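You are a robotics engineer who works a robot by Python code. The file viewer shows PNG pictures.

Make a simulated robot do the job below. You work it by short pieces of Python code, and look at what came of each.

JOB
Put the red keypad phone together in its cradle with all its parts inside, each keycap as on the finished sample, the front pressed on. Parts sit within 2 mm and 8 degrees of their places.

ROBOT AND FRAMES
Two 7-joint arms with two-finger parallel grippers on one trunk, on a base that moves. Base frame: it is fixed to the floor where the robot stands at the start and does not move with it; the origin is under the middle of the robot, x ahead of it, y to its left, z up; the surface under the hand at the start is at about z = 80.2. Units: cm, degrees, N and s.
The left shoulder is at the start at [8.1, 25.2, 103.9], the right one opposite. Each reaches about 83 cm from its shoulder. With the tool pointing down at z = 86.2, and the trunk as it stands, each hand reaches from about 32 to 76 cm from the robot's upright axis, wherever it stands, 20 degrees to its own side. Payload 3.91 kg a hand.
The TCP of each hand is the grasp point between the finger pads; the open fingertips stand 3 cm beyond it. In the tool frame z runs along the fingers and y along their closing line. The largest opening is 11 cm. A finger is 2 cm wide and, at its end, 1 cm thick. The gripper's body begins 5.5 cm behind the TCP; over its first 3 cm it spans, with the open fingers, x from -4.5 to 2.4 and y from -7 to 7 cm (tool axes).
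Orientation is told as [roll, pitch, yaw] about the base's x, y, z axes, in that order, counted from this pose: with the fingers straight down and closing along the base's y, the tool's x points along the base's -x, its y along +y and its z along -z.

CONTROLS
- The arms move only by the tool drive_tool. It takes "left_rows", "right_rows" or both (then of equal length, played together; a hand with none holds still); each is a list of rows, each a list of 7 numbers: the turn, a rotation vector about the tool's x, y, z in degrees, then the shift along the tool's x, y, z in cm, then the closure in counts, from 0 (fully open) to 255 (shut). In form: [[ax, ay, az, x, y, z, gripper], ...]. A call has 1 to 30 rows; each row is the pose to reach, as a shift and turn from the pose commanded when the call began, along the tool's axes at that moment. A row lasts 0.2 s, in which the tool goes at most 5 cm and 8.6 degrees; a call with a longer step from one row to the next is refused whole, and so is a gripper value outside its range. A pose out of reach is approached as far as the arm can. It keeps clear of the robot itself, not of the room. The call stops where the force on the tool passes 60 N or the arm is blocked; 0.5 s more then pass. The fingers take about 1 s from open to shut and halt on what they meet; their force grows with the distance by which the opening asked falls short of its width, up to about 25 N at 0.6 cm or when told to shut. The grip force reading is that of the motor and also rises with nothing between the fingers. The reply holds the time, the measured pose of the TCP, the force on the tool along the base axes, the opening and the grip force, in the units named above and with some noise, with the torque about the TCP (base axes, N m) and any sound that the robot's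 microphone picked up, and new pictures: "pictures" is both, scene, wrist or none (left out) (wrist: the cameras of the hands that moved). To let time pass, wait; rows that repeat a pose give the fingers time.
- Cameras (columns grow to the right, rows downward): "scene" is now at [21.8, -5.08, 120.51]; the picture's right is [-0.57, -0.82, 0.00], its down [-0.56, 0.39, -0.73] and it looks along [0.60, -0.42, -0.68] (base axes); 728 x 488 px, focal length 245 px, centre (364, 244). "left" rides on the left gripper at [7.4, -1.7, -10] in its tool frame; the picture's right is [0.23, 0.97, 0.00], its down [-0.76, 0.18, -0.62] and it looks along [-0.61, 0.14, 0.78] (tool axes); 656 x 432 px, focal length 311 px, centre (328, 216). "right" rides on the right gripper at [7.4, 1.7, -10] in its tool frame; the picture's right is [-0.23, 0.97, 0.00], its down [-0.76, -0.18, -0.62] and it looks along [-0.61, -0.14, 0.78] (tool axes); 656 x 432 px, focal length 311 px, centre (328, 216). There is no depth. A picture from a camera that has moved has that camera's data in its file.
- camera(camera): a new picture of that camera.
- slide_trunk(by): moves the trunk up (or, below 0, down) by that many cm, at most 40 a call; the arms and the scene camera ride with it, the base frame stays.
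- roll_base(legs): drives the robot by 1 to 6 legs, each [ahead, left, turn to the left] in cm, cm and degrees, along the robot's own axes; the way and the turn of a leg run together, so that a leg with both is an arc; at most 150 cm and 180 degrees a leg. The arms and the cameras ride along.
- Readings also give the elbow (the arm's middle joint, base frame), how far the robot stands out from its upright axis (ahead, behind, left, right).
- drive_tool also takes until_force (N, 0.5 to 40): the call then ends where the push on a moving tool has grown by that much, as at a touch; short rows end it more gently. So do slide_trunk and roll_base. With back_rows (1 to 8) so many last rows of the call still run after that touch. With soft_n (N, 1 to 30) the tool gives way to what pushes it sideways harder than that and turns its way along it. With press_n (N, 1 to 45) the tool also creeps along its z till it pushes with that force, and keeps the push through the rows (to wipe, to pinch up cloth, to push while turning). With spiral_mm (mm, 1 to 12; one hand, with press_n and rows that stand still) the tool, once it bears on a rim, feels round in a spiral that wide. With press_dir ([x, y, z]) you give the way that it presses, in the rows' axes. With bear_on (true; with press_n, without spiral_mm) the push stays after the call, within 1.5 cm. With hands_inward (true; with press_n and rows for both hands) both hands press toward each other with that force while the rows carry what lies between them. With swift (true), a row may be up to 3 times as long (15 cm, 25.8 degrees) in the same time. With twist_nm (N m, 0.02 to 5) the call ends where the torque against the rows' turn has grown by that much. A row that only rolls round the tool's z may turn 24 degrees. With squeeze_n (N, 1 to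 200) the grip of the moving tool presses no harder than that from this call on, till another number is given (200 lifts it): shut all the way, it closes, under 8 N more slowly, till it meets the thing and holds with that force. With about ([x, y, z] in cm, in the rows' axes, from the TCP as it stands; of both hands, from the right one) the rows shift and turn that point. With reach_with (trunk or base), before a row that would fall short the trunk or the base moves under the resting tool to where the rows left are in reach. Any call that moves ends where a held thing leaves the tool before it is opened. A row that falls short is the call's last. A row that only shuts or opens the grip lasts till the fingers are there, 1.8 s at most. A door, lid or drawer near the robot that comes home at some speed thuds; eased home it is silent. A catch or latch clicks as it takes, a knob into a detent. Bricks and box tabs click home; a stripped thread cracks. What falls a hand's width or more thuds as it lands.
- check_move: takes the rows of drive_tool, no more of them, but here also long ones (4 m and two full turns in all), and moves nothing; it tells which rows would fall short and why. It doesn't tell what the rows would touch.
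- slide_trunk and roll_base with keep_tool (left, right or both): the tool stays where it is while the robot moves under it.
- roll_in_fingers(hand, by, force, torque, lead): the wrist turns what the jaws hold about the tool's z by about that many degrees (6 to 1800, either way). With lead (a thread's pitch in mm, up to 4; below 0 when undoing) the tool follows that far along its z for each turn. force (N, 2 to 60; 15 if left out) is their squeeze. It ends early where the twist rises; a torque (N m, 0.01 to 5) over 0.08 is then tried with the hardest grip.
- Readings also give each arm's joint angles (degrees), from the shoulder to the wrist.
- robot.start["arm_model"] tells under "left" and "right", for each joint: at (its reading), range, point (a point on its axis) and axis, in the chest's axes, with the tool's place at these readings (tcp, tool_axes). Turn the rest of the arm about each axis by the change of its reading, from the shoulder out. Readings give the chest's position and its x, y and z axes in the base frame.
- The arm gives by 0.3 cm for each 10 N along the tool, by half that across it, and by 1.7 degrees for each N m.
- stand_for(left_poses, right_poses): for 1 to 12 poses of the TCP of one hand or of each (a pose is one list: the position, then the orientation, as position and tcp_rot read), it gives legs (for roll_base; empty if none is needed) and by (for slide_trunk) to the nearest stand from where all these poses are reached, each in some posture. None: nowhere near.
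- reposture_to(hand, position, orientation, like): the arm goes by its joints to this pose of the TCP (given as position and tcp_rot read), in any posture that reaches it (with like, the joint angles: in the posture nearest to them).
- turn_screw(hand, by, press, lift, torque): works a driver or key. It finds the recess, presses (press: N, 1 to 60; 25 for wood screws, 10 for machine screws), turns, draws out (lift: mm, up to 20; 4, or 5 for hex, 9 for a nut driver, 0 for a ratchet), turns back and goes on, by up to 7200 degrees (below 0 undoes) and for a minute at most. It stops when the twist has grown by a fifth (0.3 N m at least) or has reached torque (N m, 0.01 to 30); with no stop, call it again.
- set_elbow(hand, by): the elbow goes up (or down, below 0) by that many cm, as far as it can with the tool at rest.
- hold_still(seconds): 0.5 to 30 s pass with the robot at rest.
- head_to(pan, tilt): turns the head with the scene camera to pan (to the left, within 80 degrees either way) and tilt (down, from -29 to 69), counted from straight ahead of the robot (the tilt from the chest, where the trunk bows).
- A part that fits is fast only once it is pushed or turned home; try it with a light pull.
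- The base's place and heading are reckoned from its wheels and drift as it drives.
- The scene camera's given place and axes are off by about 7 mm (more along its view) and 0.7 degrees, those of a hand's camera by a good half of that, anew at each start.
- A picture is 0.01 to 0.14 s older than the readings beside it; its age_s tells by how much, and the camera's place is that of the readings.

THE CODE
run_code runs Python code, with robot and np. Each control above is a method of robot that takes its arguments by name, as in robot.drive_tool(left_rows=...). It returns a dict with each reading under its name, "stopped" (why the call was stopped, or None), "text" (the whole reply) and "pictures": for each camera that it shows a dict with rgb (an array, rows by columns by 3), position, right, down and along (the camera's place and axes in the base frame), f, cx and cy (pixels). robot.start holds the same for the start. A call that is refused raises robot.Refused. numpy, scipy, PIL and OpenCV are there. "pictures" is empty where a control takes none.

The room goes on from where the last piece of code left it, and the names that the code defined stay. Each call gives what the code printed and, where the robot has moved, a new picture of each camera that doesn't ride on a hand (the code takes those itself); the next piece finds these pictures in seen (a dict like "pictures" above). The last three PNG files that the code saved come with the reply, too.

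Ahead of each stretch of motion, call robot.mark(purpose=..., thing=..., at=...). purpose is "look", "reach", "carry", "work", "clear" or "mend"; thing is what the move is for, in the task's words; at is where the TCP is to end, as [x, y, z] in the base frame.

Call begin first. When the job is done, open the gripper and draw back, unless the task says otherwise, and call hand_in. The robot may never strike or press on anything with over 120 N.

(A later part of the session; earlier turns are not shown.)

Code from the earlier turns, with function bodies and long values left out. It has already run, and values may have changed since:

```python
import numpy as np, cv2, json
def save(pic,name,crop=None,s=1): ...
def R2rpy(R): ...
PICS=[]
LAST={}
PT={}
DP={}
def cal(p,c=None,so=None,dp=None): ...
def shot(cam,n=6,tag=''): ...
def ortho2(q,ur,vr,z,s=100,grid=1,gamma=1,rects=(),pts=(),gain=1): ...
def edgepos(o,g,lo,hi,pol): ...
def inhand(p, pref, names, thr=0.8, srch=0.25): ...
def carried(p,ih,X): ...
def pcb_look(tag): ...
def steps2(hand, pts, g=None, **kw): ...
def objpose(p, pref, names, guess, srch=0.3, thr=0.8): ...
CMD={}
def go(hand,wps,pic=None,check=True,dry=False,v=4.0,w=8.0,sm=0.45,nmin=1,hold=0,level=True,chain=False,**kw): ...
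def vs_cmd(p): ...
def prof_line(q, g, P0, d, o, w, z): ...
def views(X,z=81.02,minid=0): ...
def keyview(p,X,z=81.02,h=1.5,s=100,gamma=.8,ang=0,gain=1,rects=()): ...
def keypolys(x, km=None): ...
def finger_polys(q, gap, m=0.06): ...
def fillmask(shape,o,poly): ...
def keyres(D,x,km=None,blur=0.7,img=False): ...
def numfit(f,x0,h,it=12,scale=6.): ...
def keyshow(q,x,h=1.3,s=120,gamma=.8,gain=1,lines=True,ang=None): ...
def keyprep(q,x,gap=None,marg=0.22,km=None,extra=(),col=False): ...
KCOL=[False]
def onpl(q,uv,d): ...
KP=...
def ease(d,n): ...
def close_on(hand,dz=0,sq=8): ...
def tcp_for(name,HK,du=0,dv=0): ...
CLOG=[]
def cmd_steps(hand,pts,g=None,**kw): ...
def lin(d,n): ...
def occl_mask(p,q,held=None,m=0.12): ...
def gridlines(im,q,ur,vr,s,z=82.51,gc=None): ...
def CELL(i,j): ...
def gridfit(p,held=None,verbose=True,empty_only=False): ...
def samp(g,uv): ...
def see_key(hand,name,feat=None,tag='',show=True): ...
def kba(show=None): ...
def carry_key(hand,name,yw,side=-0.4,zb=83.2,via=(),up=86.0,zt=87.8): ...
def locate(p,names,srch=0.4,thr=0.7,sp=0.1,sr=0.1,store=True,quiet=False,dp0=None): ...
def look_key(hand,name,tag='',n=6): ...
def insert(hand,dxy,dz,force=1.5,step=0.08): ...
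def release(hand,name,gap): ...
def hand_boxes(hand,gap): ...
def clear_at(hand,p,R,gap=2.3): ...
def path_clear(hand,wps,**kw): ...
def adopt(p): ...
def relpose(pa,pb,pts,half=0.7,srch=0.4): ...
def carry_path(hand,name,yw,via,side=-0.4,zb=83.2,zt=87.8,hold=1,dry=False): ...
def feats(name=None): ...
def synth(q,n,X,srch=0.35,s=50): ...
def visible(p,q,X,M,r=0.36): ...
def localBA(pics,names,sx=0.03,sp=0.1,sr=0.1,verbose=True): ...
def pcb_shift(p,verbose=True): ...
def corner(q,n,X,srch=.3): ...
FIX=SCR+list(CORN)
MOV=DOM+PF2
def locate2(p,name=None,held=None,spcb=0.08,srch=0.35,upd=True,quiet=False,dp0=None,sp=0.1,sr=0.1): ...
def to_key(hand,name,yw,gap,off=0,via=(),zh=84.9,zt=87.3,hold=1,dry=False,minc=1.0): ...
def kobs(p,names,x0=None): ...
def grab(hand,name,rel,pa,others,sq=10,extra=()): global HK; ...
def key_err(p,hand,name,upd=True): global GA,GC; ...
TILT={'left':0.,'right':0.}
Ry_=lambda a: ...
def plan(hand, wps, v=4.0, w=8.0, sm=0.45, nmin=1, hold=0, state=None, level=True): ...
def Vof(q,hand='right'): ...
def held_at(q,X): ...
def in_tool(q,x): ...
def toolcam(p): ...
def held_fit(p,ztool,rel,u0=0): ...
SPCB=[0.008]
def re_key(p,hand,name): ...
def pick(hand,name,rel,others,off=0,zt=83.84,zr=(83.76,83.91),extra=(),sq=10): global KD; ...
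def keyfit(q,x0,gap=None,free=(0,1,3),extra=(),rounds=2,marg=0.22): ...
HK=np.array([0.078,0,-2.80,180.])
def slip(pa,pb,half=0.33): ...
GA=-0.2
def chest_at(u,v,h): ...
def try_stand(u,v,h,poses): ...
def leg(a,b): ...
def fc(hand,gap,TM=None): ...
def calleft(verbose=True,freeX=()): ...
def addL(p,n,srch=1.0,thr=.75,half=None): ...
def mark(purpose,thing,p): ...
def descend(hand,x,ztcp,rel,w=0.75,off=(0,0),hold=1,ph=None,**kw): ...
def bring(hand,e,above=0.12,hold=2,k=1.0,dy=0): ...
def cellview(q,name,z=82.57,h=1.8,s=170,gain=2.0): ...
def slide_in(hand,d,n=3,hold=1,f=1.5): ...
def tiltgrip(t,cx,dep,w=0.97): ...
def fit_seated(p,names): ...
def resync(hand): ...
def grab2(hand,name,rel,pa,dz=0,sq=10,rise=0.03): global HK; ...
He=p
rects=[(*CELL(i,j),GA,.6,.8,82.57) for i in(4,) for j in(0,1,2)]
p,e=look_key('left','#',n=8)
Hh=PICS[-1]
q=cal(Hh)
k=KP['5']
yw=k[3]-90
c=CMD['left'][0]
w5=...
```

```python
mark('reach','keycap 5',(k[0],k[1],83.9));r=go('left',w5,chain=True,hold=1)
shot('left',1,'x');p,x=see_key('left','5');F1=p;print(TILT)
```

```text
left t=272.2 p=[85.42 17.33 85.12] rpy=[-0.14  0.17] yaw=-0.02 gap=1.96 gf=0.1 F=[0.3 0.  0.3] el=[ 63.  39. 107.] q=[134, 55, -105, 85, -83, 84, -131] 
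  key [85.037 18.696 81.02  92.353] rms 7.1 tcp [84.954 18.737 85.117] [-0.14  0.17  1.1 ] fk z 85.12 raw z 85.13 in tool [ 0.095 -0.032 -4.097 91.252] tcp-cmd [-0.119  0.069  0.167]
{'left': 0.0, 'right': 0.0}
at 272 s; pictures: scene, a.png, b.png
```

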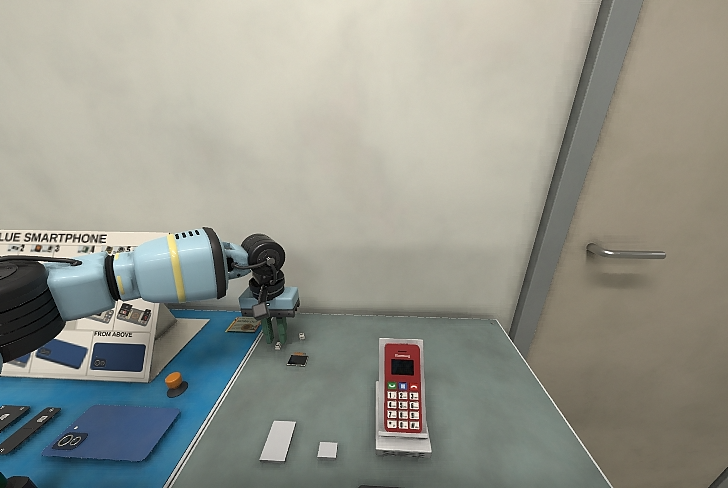

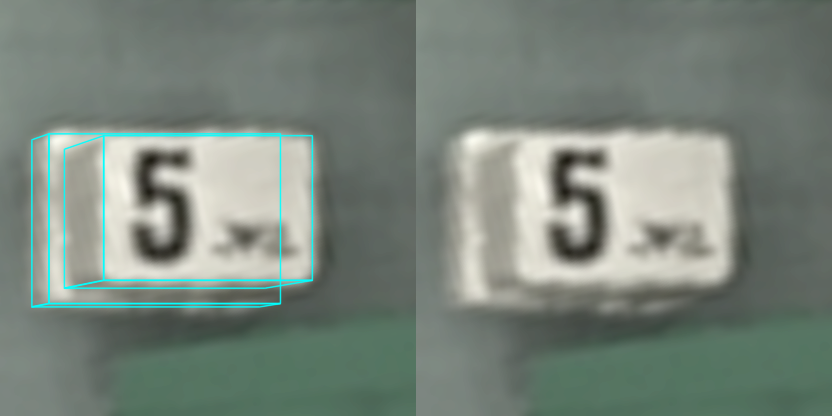

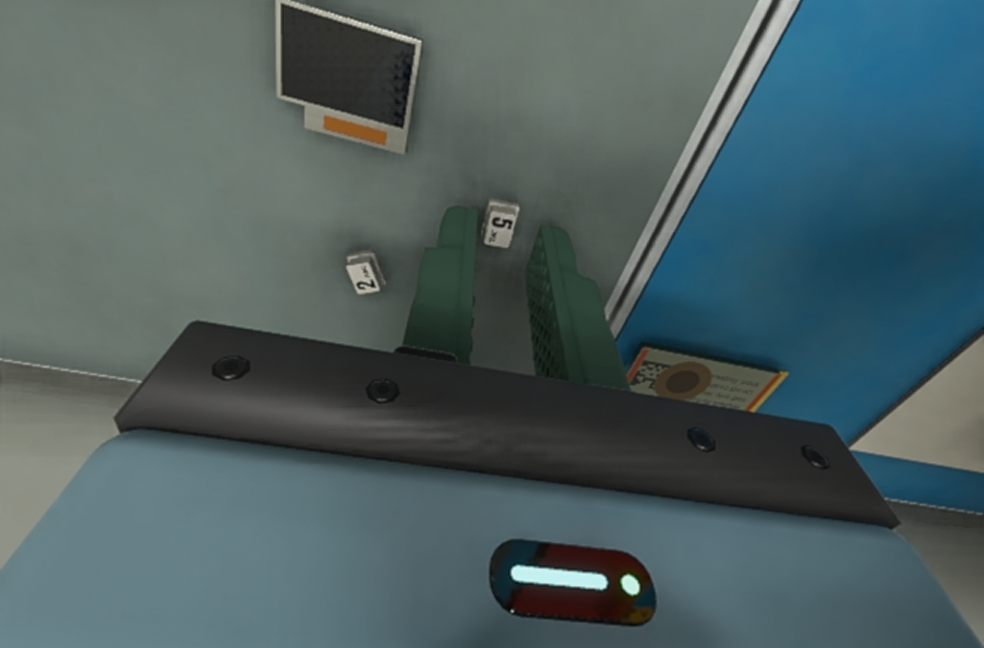

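```python
KP['5'][3]=92.3
kobs(F1,['5','2']);KD=kba([F1['id']]);q=adopt(F1);KP['5'][3]=92.3
r=descend('left',KP['5'],83.88,90,w=0.8,off=(0,0),until_force=3)
shot('left',1,'x');p=shot('left',8,'5 low');F2=p;kobs(p,['5','2']);KD=kba([F1['id'],p['id']]);q=adopt(p);pre=in_tool(q,KP['5'])
print('in tool',pre.round(3),'fk z %.3f raw %.3f'%(p['tp'][0][2],p['raw'][0][2]),LAST['r']['left_position'],R2rpy(q['R']).round(2))
KCOL[0]=False;x=KP['5']
save(np.hstack([keyshow(q,x,s=160,gain=1.3),keyshow(q,x,s=160,lines=False,gain=1.3)]),'a.png');save(p,'b.png',s=1.5)
```

```text
173 [('5', [85.04, 18.69, 81.02, 92.32], 7.0), ('2', [88.34, 14.09, 81.02, 294.56], 5.7)]
  pic 173 tcp [84.997 18.79  85.125] sd z 0.051
  tcp [84.997 18.79  85.125] tcp-cmd [-0.076  0.121  0.175]
left t=273.2 p=[85.47 17.22 83.73] rpy=[-0.09  0.27] yaw=0.94 gap=1.96 gf=0.0 F=[-0.4  0.2 -0.1] el=[ 63.  39. 106.] q=[133, 54, -105, 85, -84, 83, -130] 
   fk moved [ 0.051 -0.112 -1.386] [0.06 0.1  0.96] asked [ 0.069 -0.014 -1.21   1.374]
175 [('5', [84.97, 18.69, 81.02, 92.3], 5.9), ('2', [88.26, 14.09, 81.02, 294.35], 5.1)]
  pic 173 tcp [85.001 18.78  85.114] sd z 0.046
  pic 175 tcp [85.104 18.672 83.766] sd z 0.045
  tcp [85.104 18.672 83.766] tcp-cmd [-0.038  0.018  0.026]
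in tool [-0.009  0.072 -2.745 90.229] fk z 83.731 raw 83.709 [85.65, -16.92, 83.72] [-0.1   0.26  2.07]
at 273 s; pictures: scene, a.png, b.png
```

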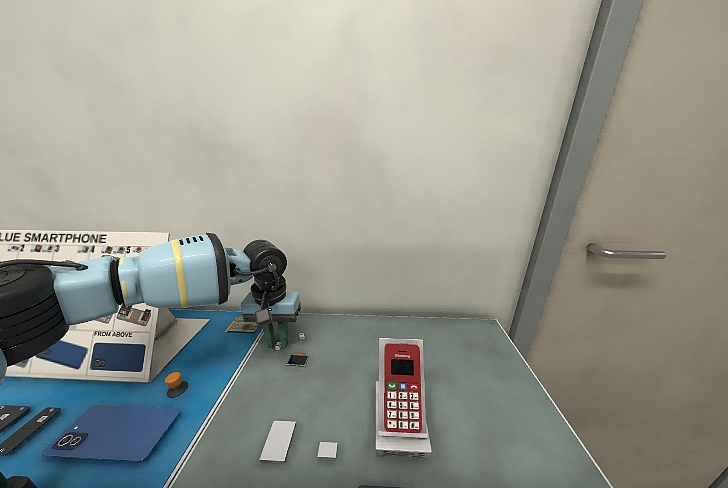

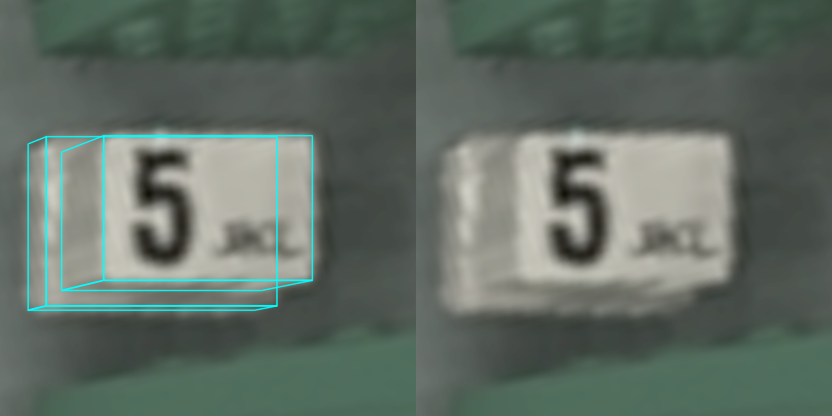

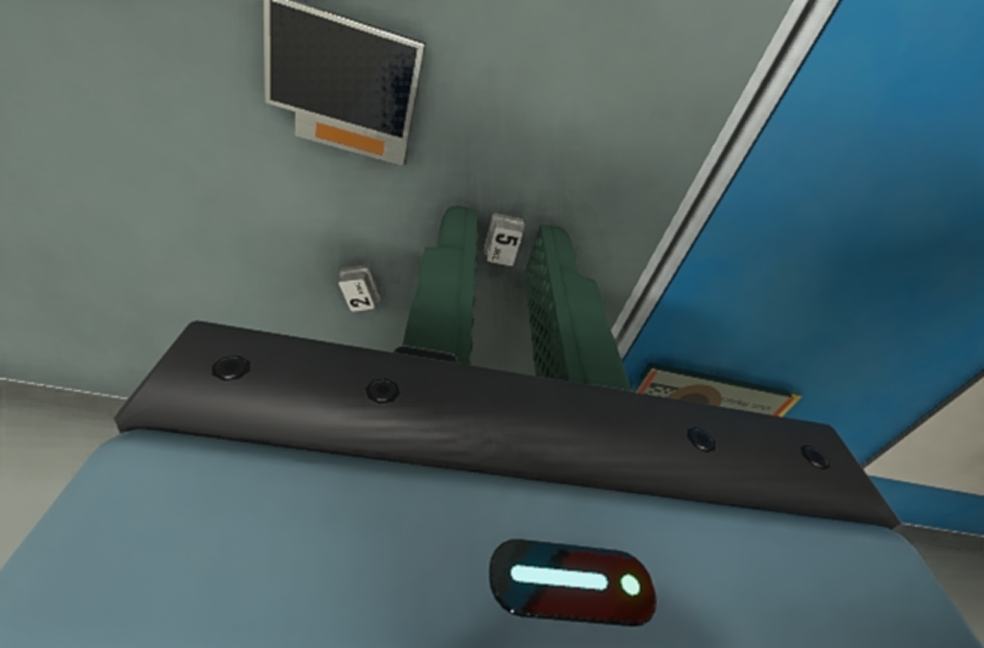

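```python
r=cmd_steps('left',[(0,0.03,0.15,0)]*2)
shot('left',1,'x');p=shot('left',8,'5 low2');F3=p;kobs(p,['5','2']);KD=kba([p['id']]);q=adopt(p);pre=in_tool(q,KP['5'])
print('in tool',pre.round(3),'fk z %.3f raw %.3f'%(p['tp'][0][2],p['raw'][0][2]),LAST['r']['left_position'],R2rpy(q['R']).round(2))
if 83.845<0.5*(q['tp'][2]+p['tp'][0][2])<83.93:
    F4=grab2('left','5',90,F3)
```

```text
left t=273.7 p=[85.49 17.4  83.87] rpy=[-0.08  0.26] yaw=1.03 gap=1.96 gf=0.1 F=[ 0.  -0.6 -0.2] el=[ 63.  39. 106.] q=[133, 54, -105, 85, -84, 83, -130] 
   fk moved [0.018 0.177 0.139] [ 0.   -0.01  0.09] asked [0.   0.03 0.15 0.  ]
177 [('5', [85.02, 18.74, 81.02, 92.32], 6.5), ('2', [88.32, 14.14, 81.02, 294.47], 6.0)]
  pic 177 tcp [85.075 18.798 83.88 ] sd z 0.041
  tcp [85.075 18.798 83.88 ] tcp-cmd [-0.067  0.114 -0.01 ]
in tool [ 0.014 -0.054 -2.86  90.144] fk z 83.870 raw 83.859 [85.63, -16.81, 83.88] [-0.09  0.25  2.16]
left t=274.9 p=[85.45 17.35 83.86] rpy=[-0.08  0.28] yaw=1.33 gap=0.82 gf=19.1 F=[ 0.3 -0.2  0.2] el=[ 63.  39. 106.] q=[133, 54, -105, 85, -84, 83, -129] 
   extra: {'left_mean force': [0.01, -0.37, 0.11]}
   fk moved [-0.039 -0.047 -0.006]
  expected [ 0.054 -0.008 -2.853]
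  held [ 0.028  0.    -2.823 90.   ] 5.0
  HK [ 0.028  0.    -2.823 90.   ] gap 0.82
at 275 s; pictures: scene, a.png, b.png
```

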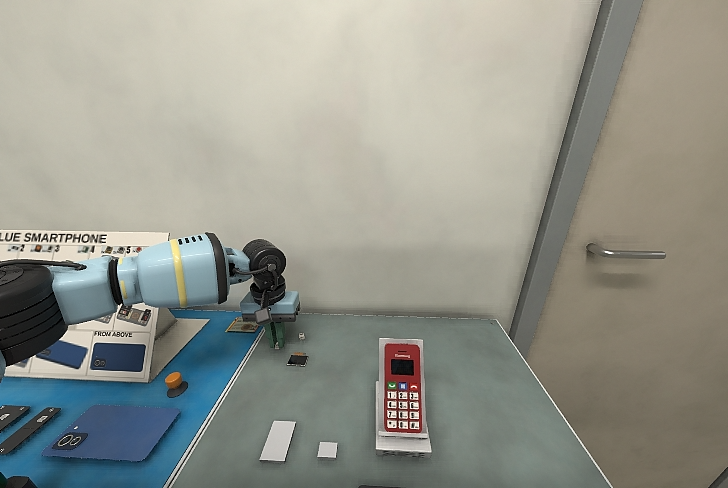

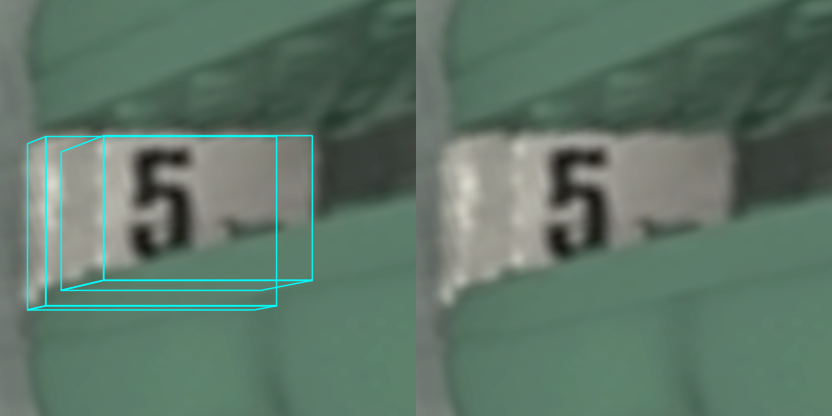

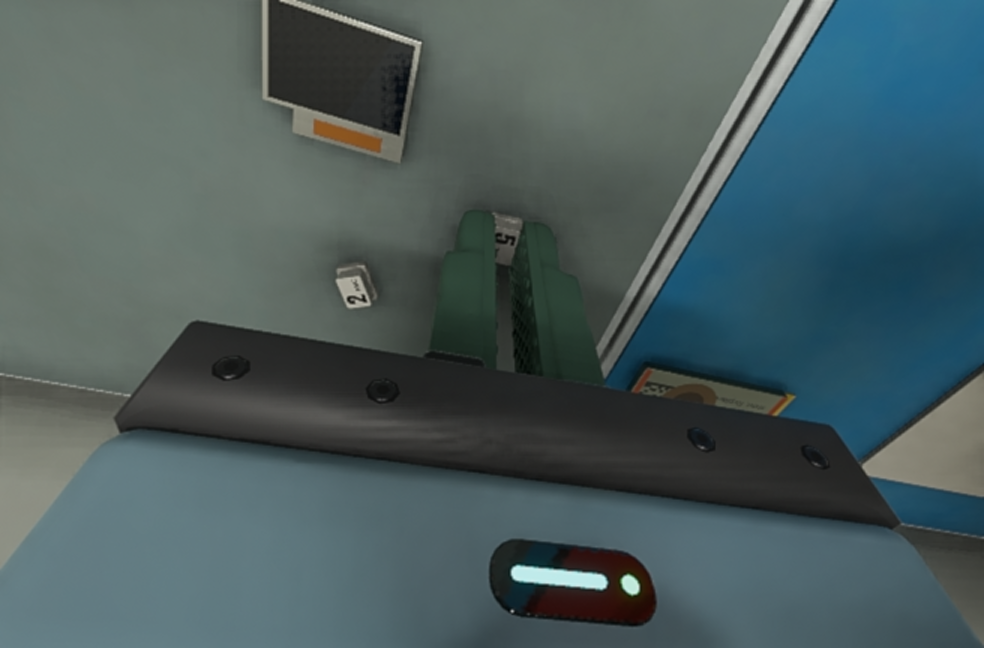

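```python
HK[:3]=(0.045,0,-2.85)
via=[(82,16.5,88.3,-6,None),(62,3,89,-65,None)]
carry_path('left','5',-90,via,side=0.4,zb=83.3,dry=True)
r=carry_path('left','5',-90,via,side=0.4,zb=83.3)
SPCB[0]=0.04
shot('left',1,'x');p,e=look_key('left','5',n=8);F5=p;q=cal(p);SLY=0.1;slip(F4,p,half=0.25);t,hk=held_fit(p,HK[2],HK[3],HK[0])
save(p,'b.png',s=1.5);save(ortho2(q,(44,59),(-11,-1.5),82.57,s=60,gain=1.4,gamma=.8,pts=[PT[n] for n in FIX+MOV]),'a.png')
```

```text
rows 17 min clearance 6.71 fing-sample at row 11 [7.9, 8.9, 10.3, 12.3, 11.9, 10.0, 9.3, 8.7, 8.2, 7.9, 7.6, 6.7, 7.2, 9.4, 11.2, 11.9, 12.0]
18 every row is in reach
rows 17 min clearance 6.71 fing-sample at row 11 [7.9, 8.9, 10.3, 12.3, 11.9, 10.0, 9.3, 8.7, 8.2, 7.9, 7.6, 6.7, 7.2, 9.4, 11.2, 11.9, 12.0]
left t=278.7 p=[50.2  -6.22 87.03] rpy=[-0.31  0.23] yaw=-91.05 gap=0.82 gf=18.4 F=[0.1 0.2 0.4] el=[ 67.  19. 110.] q=[136, 20, -96, 130, -82, 82, -142] 
located 181 dp [-0.002  0.082 -0.199 -0.123  0.027 -0.346] fix 3 pcb 3 rms 0.22 pcb shift [-0.035 -0.027 -0.007]  dropped []
  grid shift [0 0] turn -0.0 U [] V []
  tcp [50.191 -5.411 86.828] [ -0.33   0.11 -90.28] | to cell [-0.085 -0.7   -0.608] dyaw 0.08 | tcp-cmd [ 0.106  0.294 -0.122] GC [50.085 -6.15 ] -0.2
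  slip in fingers [-0.001  0.005  0.   ] 0.97
  held [ 0.049  0.    -2.85  90.   ] 4.3
at 279 s; pictures: scene, b.png, a.png
```

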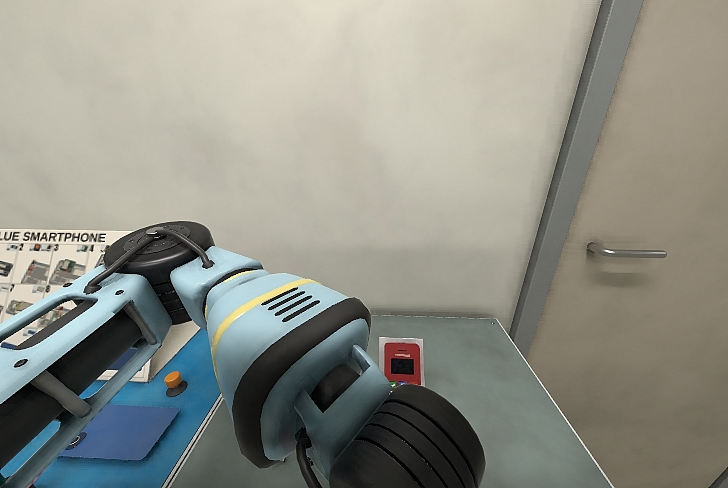

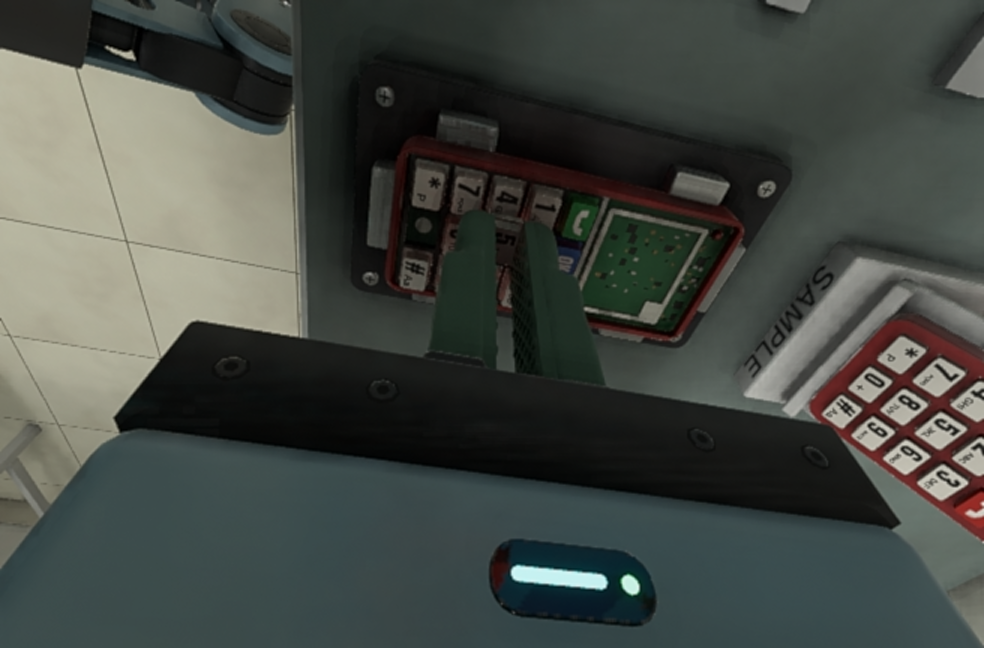

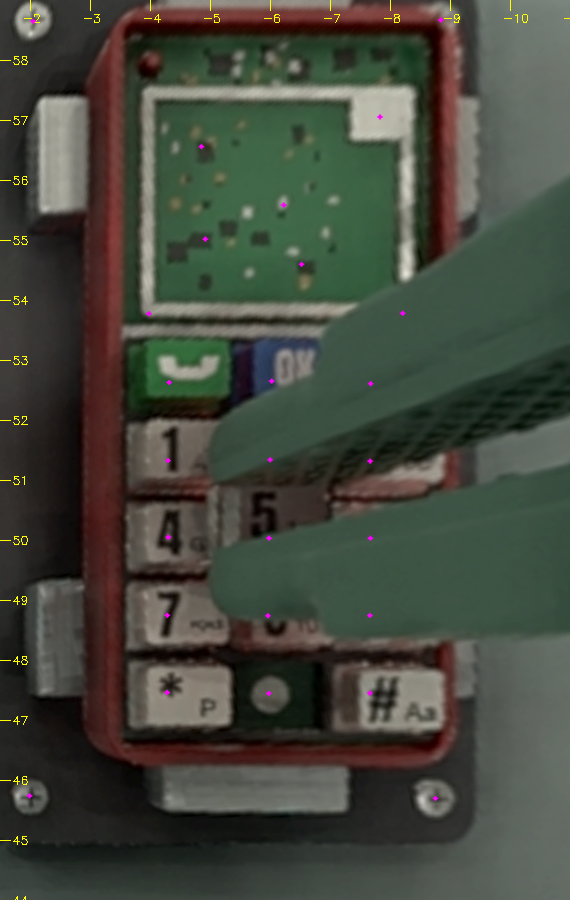

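```python
print(LAST['r']['left_position'],F5['raw'][0],F5['tp'][0],list(F5['loc']))
for c_ in CLOG[-14:]:
    p_=PICS[c_[1]];print(c_[0],c_[1],'vis z %.3f fk %.3f raw %.3f'%(c_[2][2],p_['tp'][0][2],p_['raw'][0][2]),DP[c_[1]].round(2))
xs=fit_seated(F5,['green','*','#','1','7'])
q=cal(F5);rects=[(*CELL(i,j),GA,.6,.8,82.57) for i in range(5) for j in(0,1,2)]
save(ortho2(q,(46,54),(-9.5,-3),82.57,s=130,gain=2.0,gamma=.6,rects=rects),'a.png')
```

```text
[43.81, -24.98, 86.71] [50.11797387 -6.15855408 86.95806694] [50.19828231 -6.21609653 87.02752767] ['scr0', 'scr1', 'scr2', 'Pd41', 'Ppcb_sq', 'Pc2']
right 134 vis z 86.217 fk 86.258 raw 86.244 [ 0.14  0.11 -0.04  0.03  0.08  0.02]
right 135 vis z 86.087 fk 86.089 raw 86.094 [ 0.13  0.12 -0.    0.05  0.03  0.02]
right 136 vis z 85.861 fk 85.904 raw 85.817 [ 0.09  0.12 -0.04  0.02  0.1   0.08]
left 147 vis z 86.292 fk 86.319 raw 86.280 [ 0.09  0.07 -0.03  0.01  0.15 -0.38]
left 148 vis z 86.181 fk 86.189 raw 86.131 [ 0.13  0.07 -0.01 -0.04  0.12 -0.27]
left 149 vis z 86.165 fk 86.187 raw 86.165 [ 0.09  0.06 -0.02 -0.03  0.13 -0.37]
left 155 vis z 86.890 fk 86.869 raw 86.980 [ 0.11  0.06  0.02 -0.   -0.08 -0.15]
left 156 vis z 86.159 fk 86.158 raw 86.206 [ 0.07  0.07  0.    0.01 -0.07 -0.18]
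left 157 vis z 85.982 fk 85.928 raw 85.959 [ 0.08  0.06  0.05 -0.07 -0.11 -0.14]
left 167 vis z 86.801 fk 86.815 raw 86.850 [ 0.07  0.1  -0.01  0.04 -0.03 -0.25]
left 168 vis z 86.201 fk 86.256 raw 86.265 [ 0.05  0.02 -0.05  0.03  0.01 -0.32]
left 169 vis z 85.935 fk 85.982 raw 86.018 [ 0.07  0.07 -0.05  0.05 -0.01 -0.28]
left 170 vis z 85.820 fk 85.866 raw 85.862 [ 0.12  0.06 -0.05  0.07 -0.02 -0.29]
left 181 vis z 86.828 fk 87.028 raw 86.958 [-0.    0.08 -0.2  -0.12  0.03 -0.35]
   green [52.691 -4.41  83.07   0.444] 4.9 vs placed [-0.097 -0.02 ] vs cell [-0.04  0.03]
   * [47.427 -4.429 83.07  -0.064] 5.4 vs placed [0.003 0.034] vs cell [-0.024 -0.009]
   # [47.369 -7.853 83.07  -0.689] 6.4 vs placed [-0.01  0.01] vs cell [-0.07   0.008]
   1 [51.408 -4.394 83.07  -0.56 ] 5.4 vs placed [-0.015  0.011] vs cell [-0.003  0.041]
   7 [48.741 -4.493 83.07   0.927] 6.8 vs placed [-0.089 -0.003] vs cell [-0.03  -0.067]
at 279 s; pictures: a.png
```

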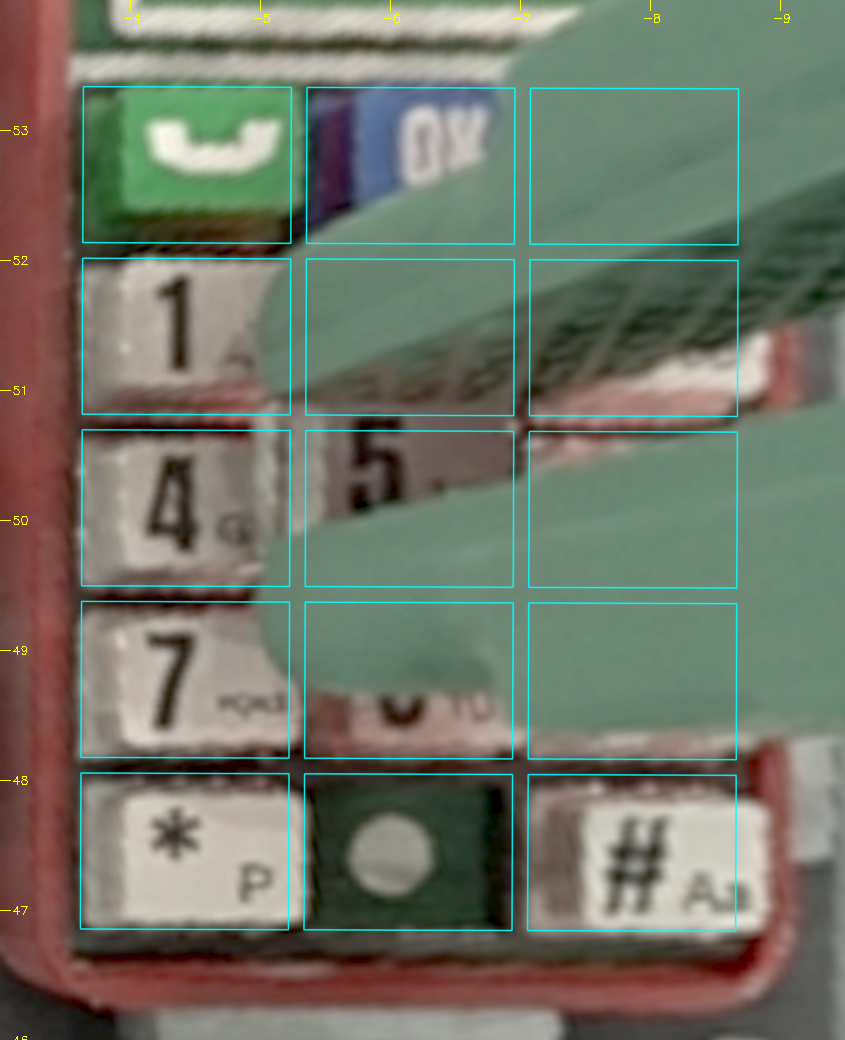

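```python
GC=np.array([50.056,-6.147])
e=key_err(F5,'left','5',upd=False)
d=(e[0],e[1]-0.05);dz=e[2]+0.17
r=cmd_steps('left',[(*d,0,0),(*d,dz*0.5,0),(*d,dz,0),(*d,dz,0),(*d,dz,0)],until_force=2.5)
shot('left',1,'x');p,e=look_key('left','5',n=8);F6=p;q=cal(p);print(LAST['r']['left_position'],p['raw'][0][2],p['tp'][0][2],list(p['loc']))
xs=fit_seated(p,['green','*','#','1'])
rects=[(*CELL(i,j),GA,.6,.8,82.57) for i in range(5) for j in(0,1,2)]
save(ortho2(q,(46,54),(-9.5,-3),82.57,s=130,gain=2.0,gamma=.6,rects=rects),'a.png')
```

```text
grid shift [0 0] turn -0.0 U [] V []
  tcp [50.191 -5.411 86.828] [ -0.33   0.11 -90.28] | to cell [-0.114 -0.697 -0.608] dyaw 0.08 | tcp-cmd [ 0.106  0.294 -0.122] GC [50.056 -6.147] -0.2
left t=280.0 p=[49.94 -6.9  86.67] rpy=[-0.31  0.16] yaw=-91.09 gap=0.82 gf=18.2 F=[-0.1  0.1  0.2] el=[ 67.  18. 110.] q=[135, 18, -96, 129, -82, 81, -142] 
   extra: {'left_mean force': [-0.15, -0.05, -0.28]}
   fk moved [-0.254 -0.683 -0.353] [-0.07  0.01 -0.04] asked [-0.114 -0.747 -0.438  0.   ]
located 183 dp [ 0.017  0.115 -0.232 -0.099  0.014 -0.29 ] fix 3 pcb 3 rms 0.21 pcb shift [-0.032 -0.028  0.008]  dropped []
  grid shift [0 0] turn -0.0 U [] V []
  tcp [49.969 -6.066 86.442] [ -0.33   0.06 -90.26] | to cell [ 0.108 -0.04  -0.222] dyaw 0.06 | tcp-cmd [-0.002  0.387 -0.069] GC [50.056 -6.147] -0.2
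[43.4, -25.53, 86.43] 86.45119921207288 86.67405788820753 ['scr0', 'scr1', 'scr2', 'Pd41', 'Ppcb_sq', 'Pc2']
   green [52.685 -4.412 83.07   0.341] 8.3 vs placed [-0.102 -0.023] vs cell [-0.017  0.024]
   * [47.43  -4.435 83.07   0.063] 5.3 vs placed [0.007 0.028] vs cell [ 0.008 -0.017]
   # [47.38  -7.853 83.07  -0.294] 5.6 vs placed [0.001 0.01 ] vs cell [-0.03   0.004]
   1 [51.406 -4.421 83.07  -0.21 ] 5.8 vs placed [-0.017 -0.016] vs cell [0.024 0.011]
at 280 s; pictures: scene, a.png
```

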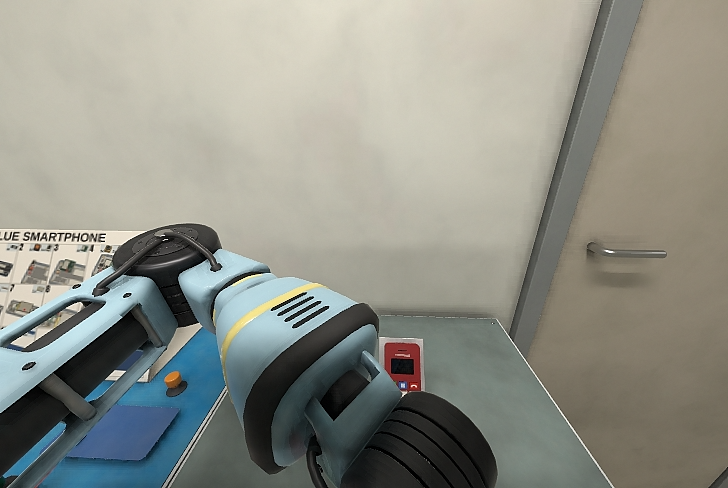

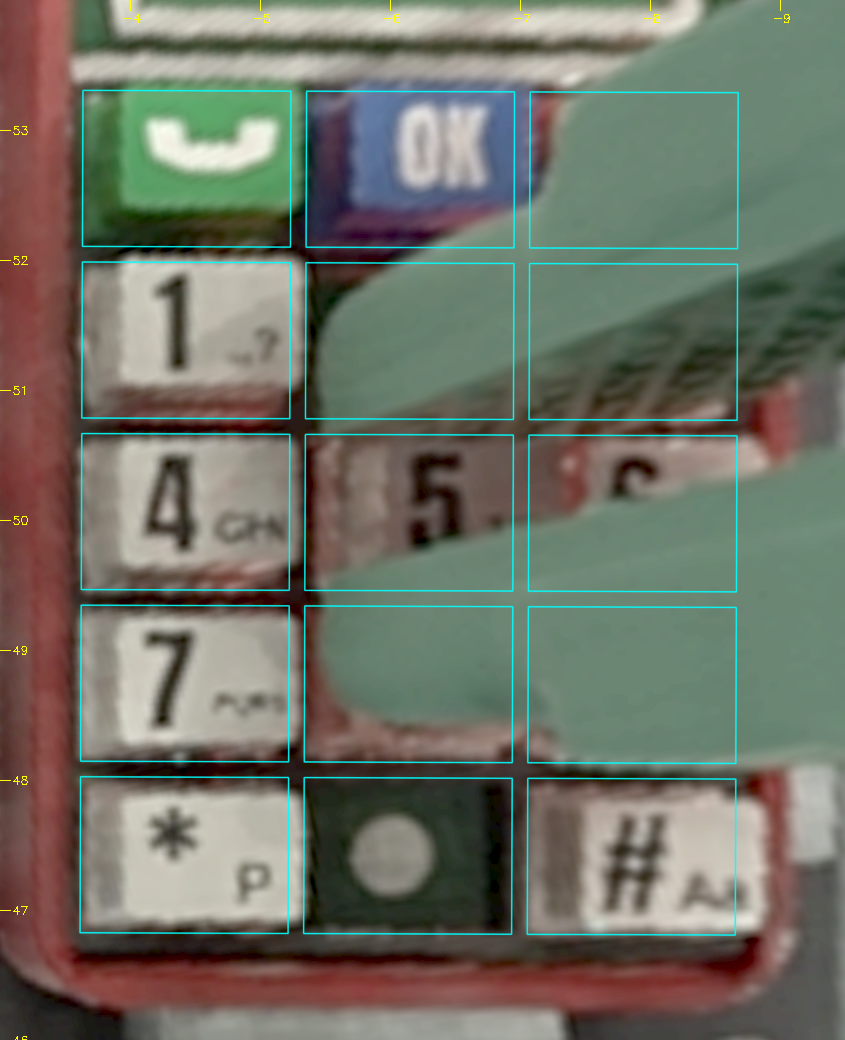

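```python
r=slide_in('left',(0.11,-0.03),3,2)
shot('left',1,'x');p,e=look_key('left','5',n=8);F7=p;q=cal(p);print(LAST['r']['left_position'],p['raw'][0][2],p['tp'][0][2],list(p['loc']));slip(F6,p,half=0.25)
xs=fit_seated(p,['green','*','#','1'])
save(ortho2(q,(46,54),(-9.5,-3),82.57,s=130,gain=2.0,gamma=.6,rects=rects),'a.png')
```

```text
left t=281.2 p=[50.06 -6.95 86.41] rpy=[-0.34  0.19] yaw=-91.09 gap=0.82 gf=18.6 F=[-0.8 -0.1  0.2] el=[ 67.  19. 109.] q=[135, 18, -96, 129, -83, 81, -142] 
   extra: {'left_mean force': [-0.13, -0.01, -0.08]}
   fk moved [ 0.117 -0.047 -0.263] [ 0.03  0.02 -0.  ] asked [ 0.11 -0.03  0.    0.  ]
located 185 dp [ 0.014  0.105 -0.228 -0.067 -0.028 -0.265] fix 3 pcb 3 rms 0.16 pcb shift [-0.037 -0.017  0.026] (taken) dropped []
  grid shift [0 0] turn -0.0 U [] V []
  tcp [50.084 -6.121 86.183] [ -0.31   0.13 -90.24] | to cell [-0.008  0.011  0.037] dyaw 0.04 | tcp-cmd [ 0.002  0.361 -0.329] GC [50.056 -6.147] -0.2
[43.55, -25.64, 86.21] 86.2277250629809 86.41068090026053 ['scr0', 'scr1', 'scr2', 'Pd41', 'Ppcb_sq', 'Pc2']
  slip in fingers [0.001 0.001 0.   ] 0.99
   green [52.675 -4.415 83.07   0.297] 7.8 vs placed [-0.113 -0.026] vs cell [-0.027  0.021]
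   * [47.424 -4.433 83.07  -0.365] 5.2 vs placed [0.001 0.03 ] vs cell [ 0.002 -0.016]
   # [47.36  -7.853 83.07  -0.837] 5.3 vs placed [-0.019  0.01 ] vs cell [-0.05   0.005]
   1 [51.399 -4.412 83.07  -0.012] 5.4 vs placed [-0.024 -0.007] vs cell [0.017 0.02 ]
at 281 s; pictures: scene, a.png
```

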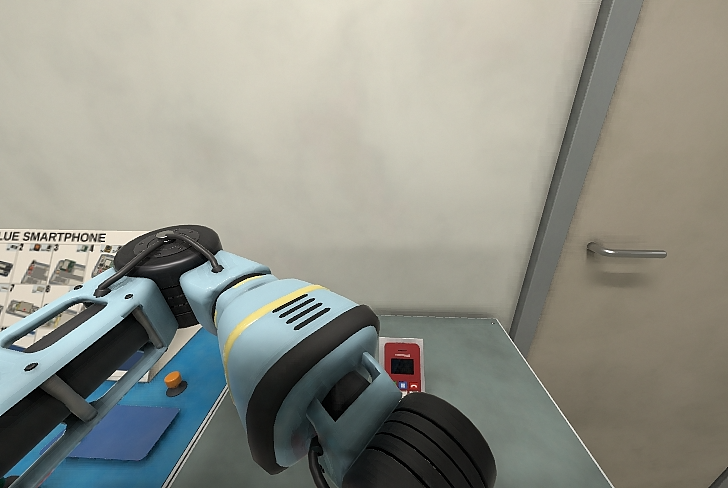

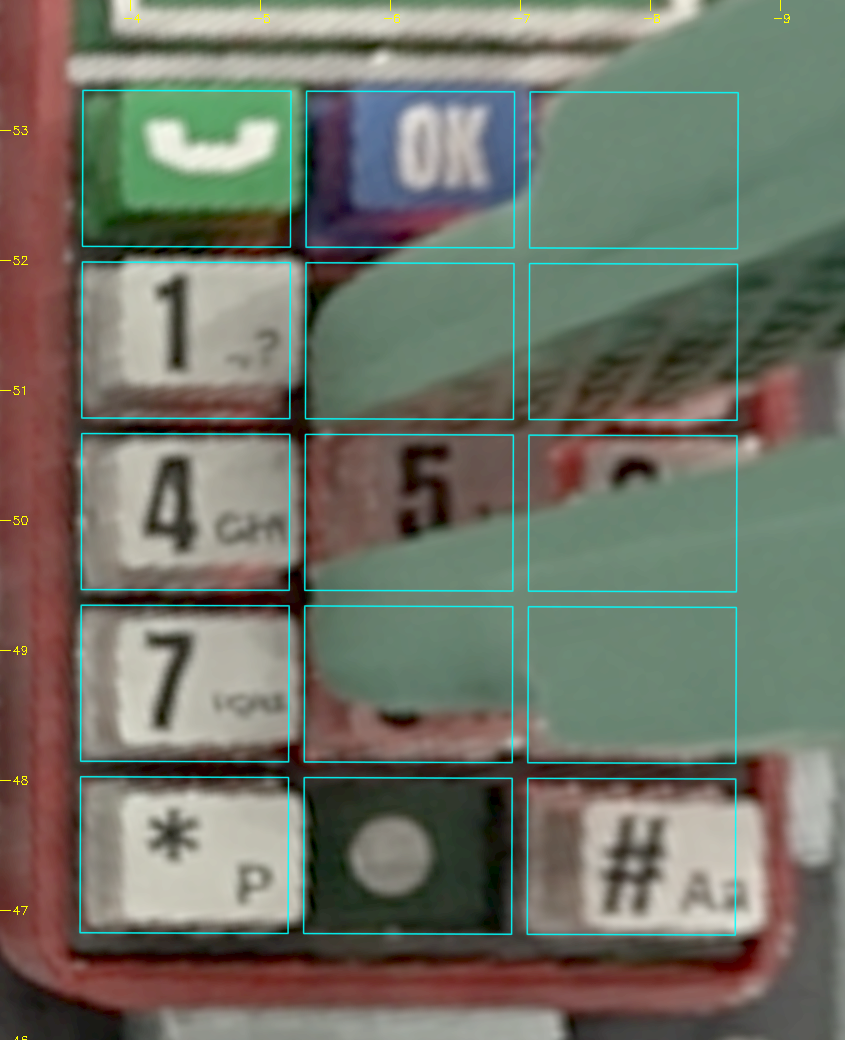

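```python
CMD['left']=(np.r_[CMD['left'][0][:2],86.25],CMD['left'][1])
r=insert('left',(0,0),0.08,force=1.5,step=0.04)
shot('left',1,'x');p,e=look_key('left','5',n=8);F8=p;q=cal(p);print(LAST['r']['left_position'],p['raw'][0][2],p['tp'][0][2],list(p['loc']));slip(F6,p,half=0.25)
```

```text
left t=281.8 p=[50.   -6.92 86.27] rpy=[-0.44  0.17] yaw=-91.20 gap=0.82 gf=18.6 F=[-0.7 -0.2 -0.1] el=[ 67.  18. 109.] q=[135, 18, -96, 129, -83, 81, -142] 
   fk moved [-0.062  0.025 -0.143] [-0.02  0.1  -0.11] asked [ 0.    0.   -0.08  0.  ]
located 187 dp [ 0.086  0.102 -0.186 -0.092 -0.023 -0.183] fix 3 pcb 3 rms 0.21 pcb shift [-0.002  0.002  0.034]  dropped []
  grid shift [0 0] turn -0.0 U [] V []
  tcp [50.094 -6.098 86.082] [ -0.41   0.08 -90.27] | to cell [-0.011 -0.009  0.138] dyaw 0.07 | tcp-cmd [ 0.013  0.384 -0.088] GC [50.056 -6.147] -0.2
[43.48, -25.61, 86.18] 86.251942871169 86.26779356321913 ['scr0', 'scr1', 'scr2', 'Pd41', 'Ppcb_sq', 'Pc2']
  slip in fingers [0.002 0.001 0.   ] 0.99
at 282 s; pictures: scene
```

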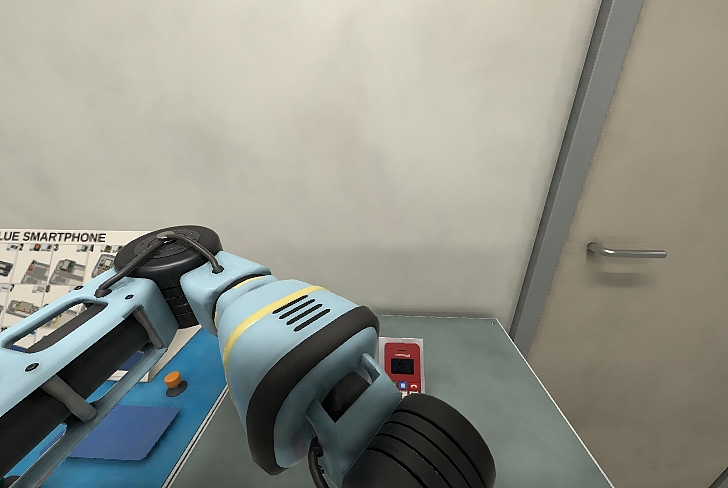

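```python
out=release('left','5',1.35,lift=0.06);F9=PICS[-1];q=cal(F9)
save(ortho2(q,(46,54),(-9.5,-3),83.07,s=120,gain=1.8,gamma=.7,rects=[(*CELL(i,j),GA,.45,.65,83.07) for i in range(5) for j in(0,1,2)]),'b.png')
print(CMD['left'][0])
```

```text
left t=282.5 p=[49.99 -6.91 86.37] rpy=[0.13 0.19] yaw=-91.12 gap=1.35 gf=0.0 F=[0.  0.  0.6] el=[ 67.  18. 110.] q=[135, 18, -96, 129, -83, 81, -142] 
   fk moved [-0.008  0.01   0.1  ] 0.08 asked [0.   0.   0.06 1.35] 0
located 188 dp [ 0.061  0.099 -0.185 -0.095 -0.031 -0.247] fix 3 pcb 3 rms 0.22 pcb shift [ 0.001 -0.004  0.045]  dropped []
  grid shift [0 0] turn -0.0 U [] V []
  placed [50.099 -6.094 83.07   1.348] 7.2 off cell [0.043 0.053] tcp [50.06  -6.093 86.183] tcp-cmd [-0.021  0.39   0.013]
[50.08125195 -6.4824497  86.1628229 ]
at 283 s; pictures: scene, a.png, b.png
```

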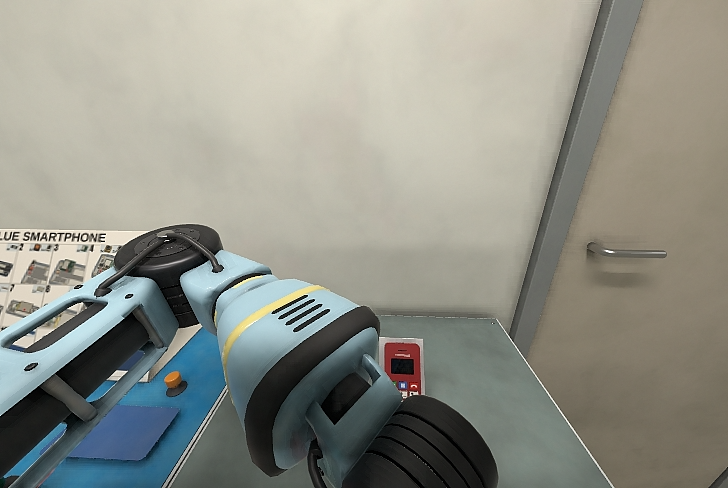

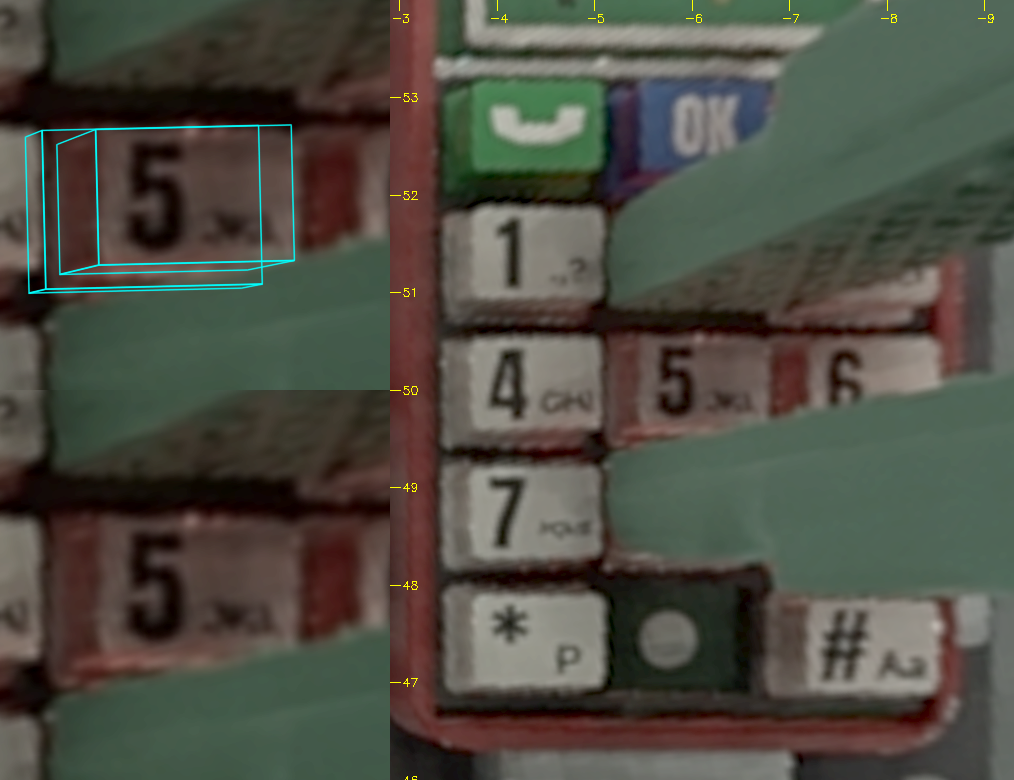

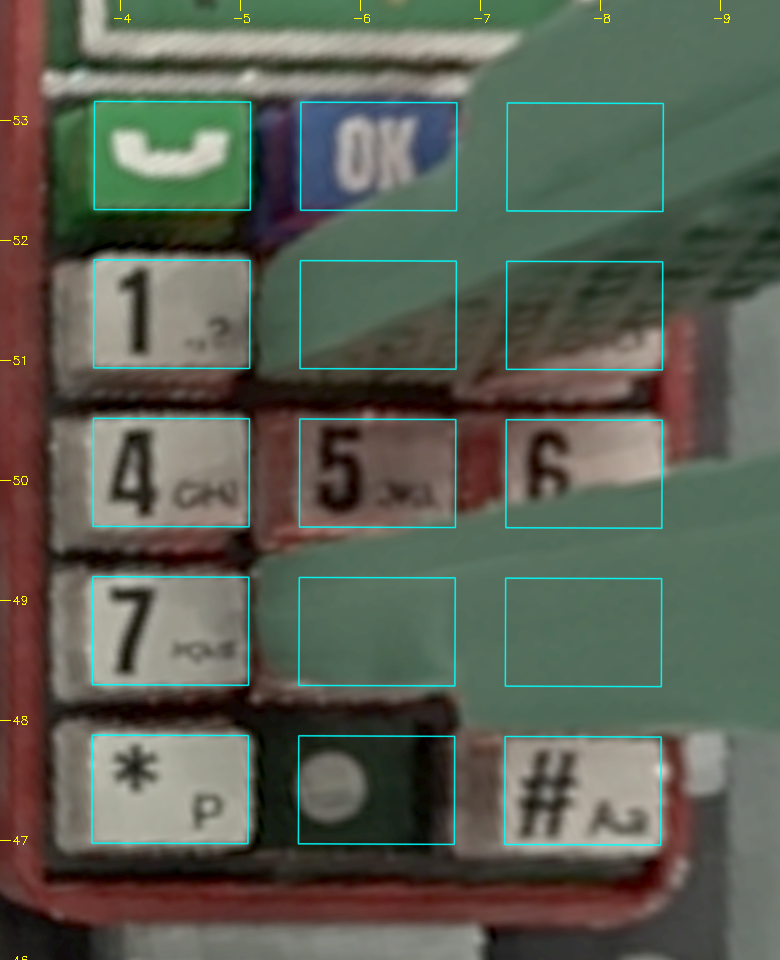

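```python
c=CMD['left'];CMD['left']=(c[0]+[0,0.15,0.07],c[1]);c=CMD['left'][0]
k=KP['2'];yw=k[3]-270
w2=[(c[0],c[1],87.4,None,None,1.6),(62,3,89,-50,1.9),(k[0]-1.0,k[1]-0.4,87.2,yw,1.9),(k[0],k[1]-0.1,84.9,yw,1.9,1.5)]
m=path_clear('left',w2);go('left',w2,chain=True,hold=1,dry=True);assert m>2
mark('reach','keycap 2',(k[0],k[1],83.9));r=go('left',w2,chain=True,hold=1)
shot('left',1,'x');p,x=see_key('left','2');T1=p;print(LAST['r']['left_position'],p['raw'][0][2])
```

```text
rows 20 min clearance 3.31 wrist-wall at row 19 [11.9, 11.3, 9.7, 7.8, 6.8, 7.1, 7.3, 6.9, 7.0, 6.7, 6.3, 6.5, 8.1, 9.1, 10.5, 7.5, 5.2, 3.8, 3.4, 3.3]
21 every row is in reach
left t=286.8 p=[88.85 12.86 84.63] rpy=[-0.01 -0.03] yaw=23.49 gap=1.84 gf=0.0 F=[-0.3  0.1  0.3] el=[ 66.  33. 107.] q=[132, 44, -104, 73, -82, 84, -109] 
  key [ 88.407  14.193  81.02  294.079] rms 6.4 tcp [88.462 14.333 84.628] [-0.01 -0.03 24.61] fk z 84.63 raw z 84.65 in tool [ -0.11   -0.104  -3.608 -90.531] tcp-cmd [ 0.073  0.301 -0.272]
[86.71, -22.25, 84.65] 84.70469544568365
at 287 s; pictures: scene, a.png, b.png
```

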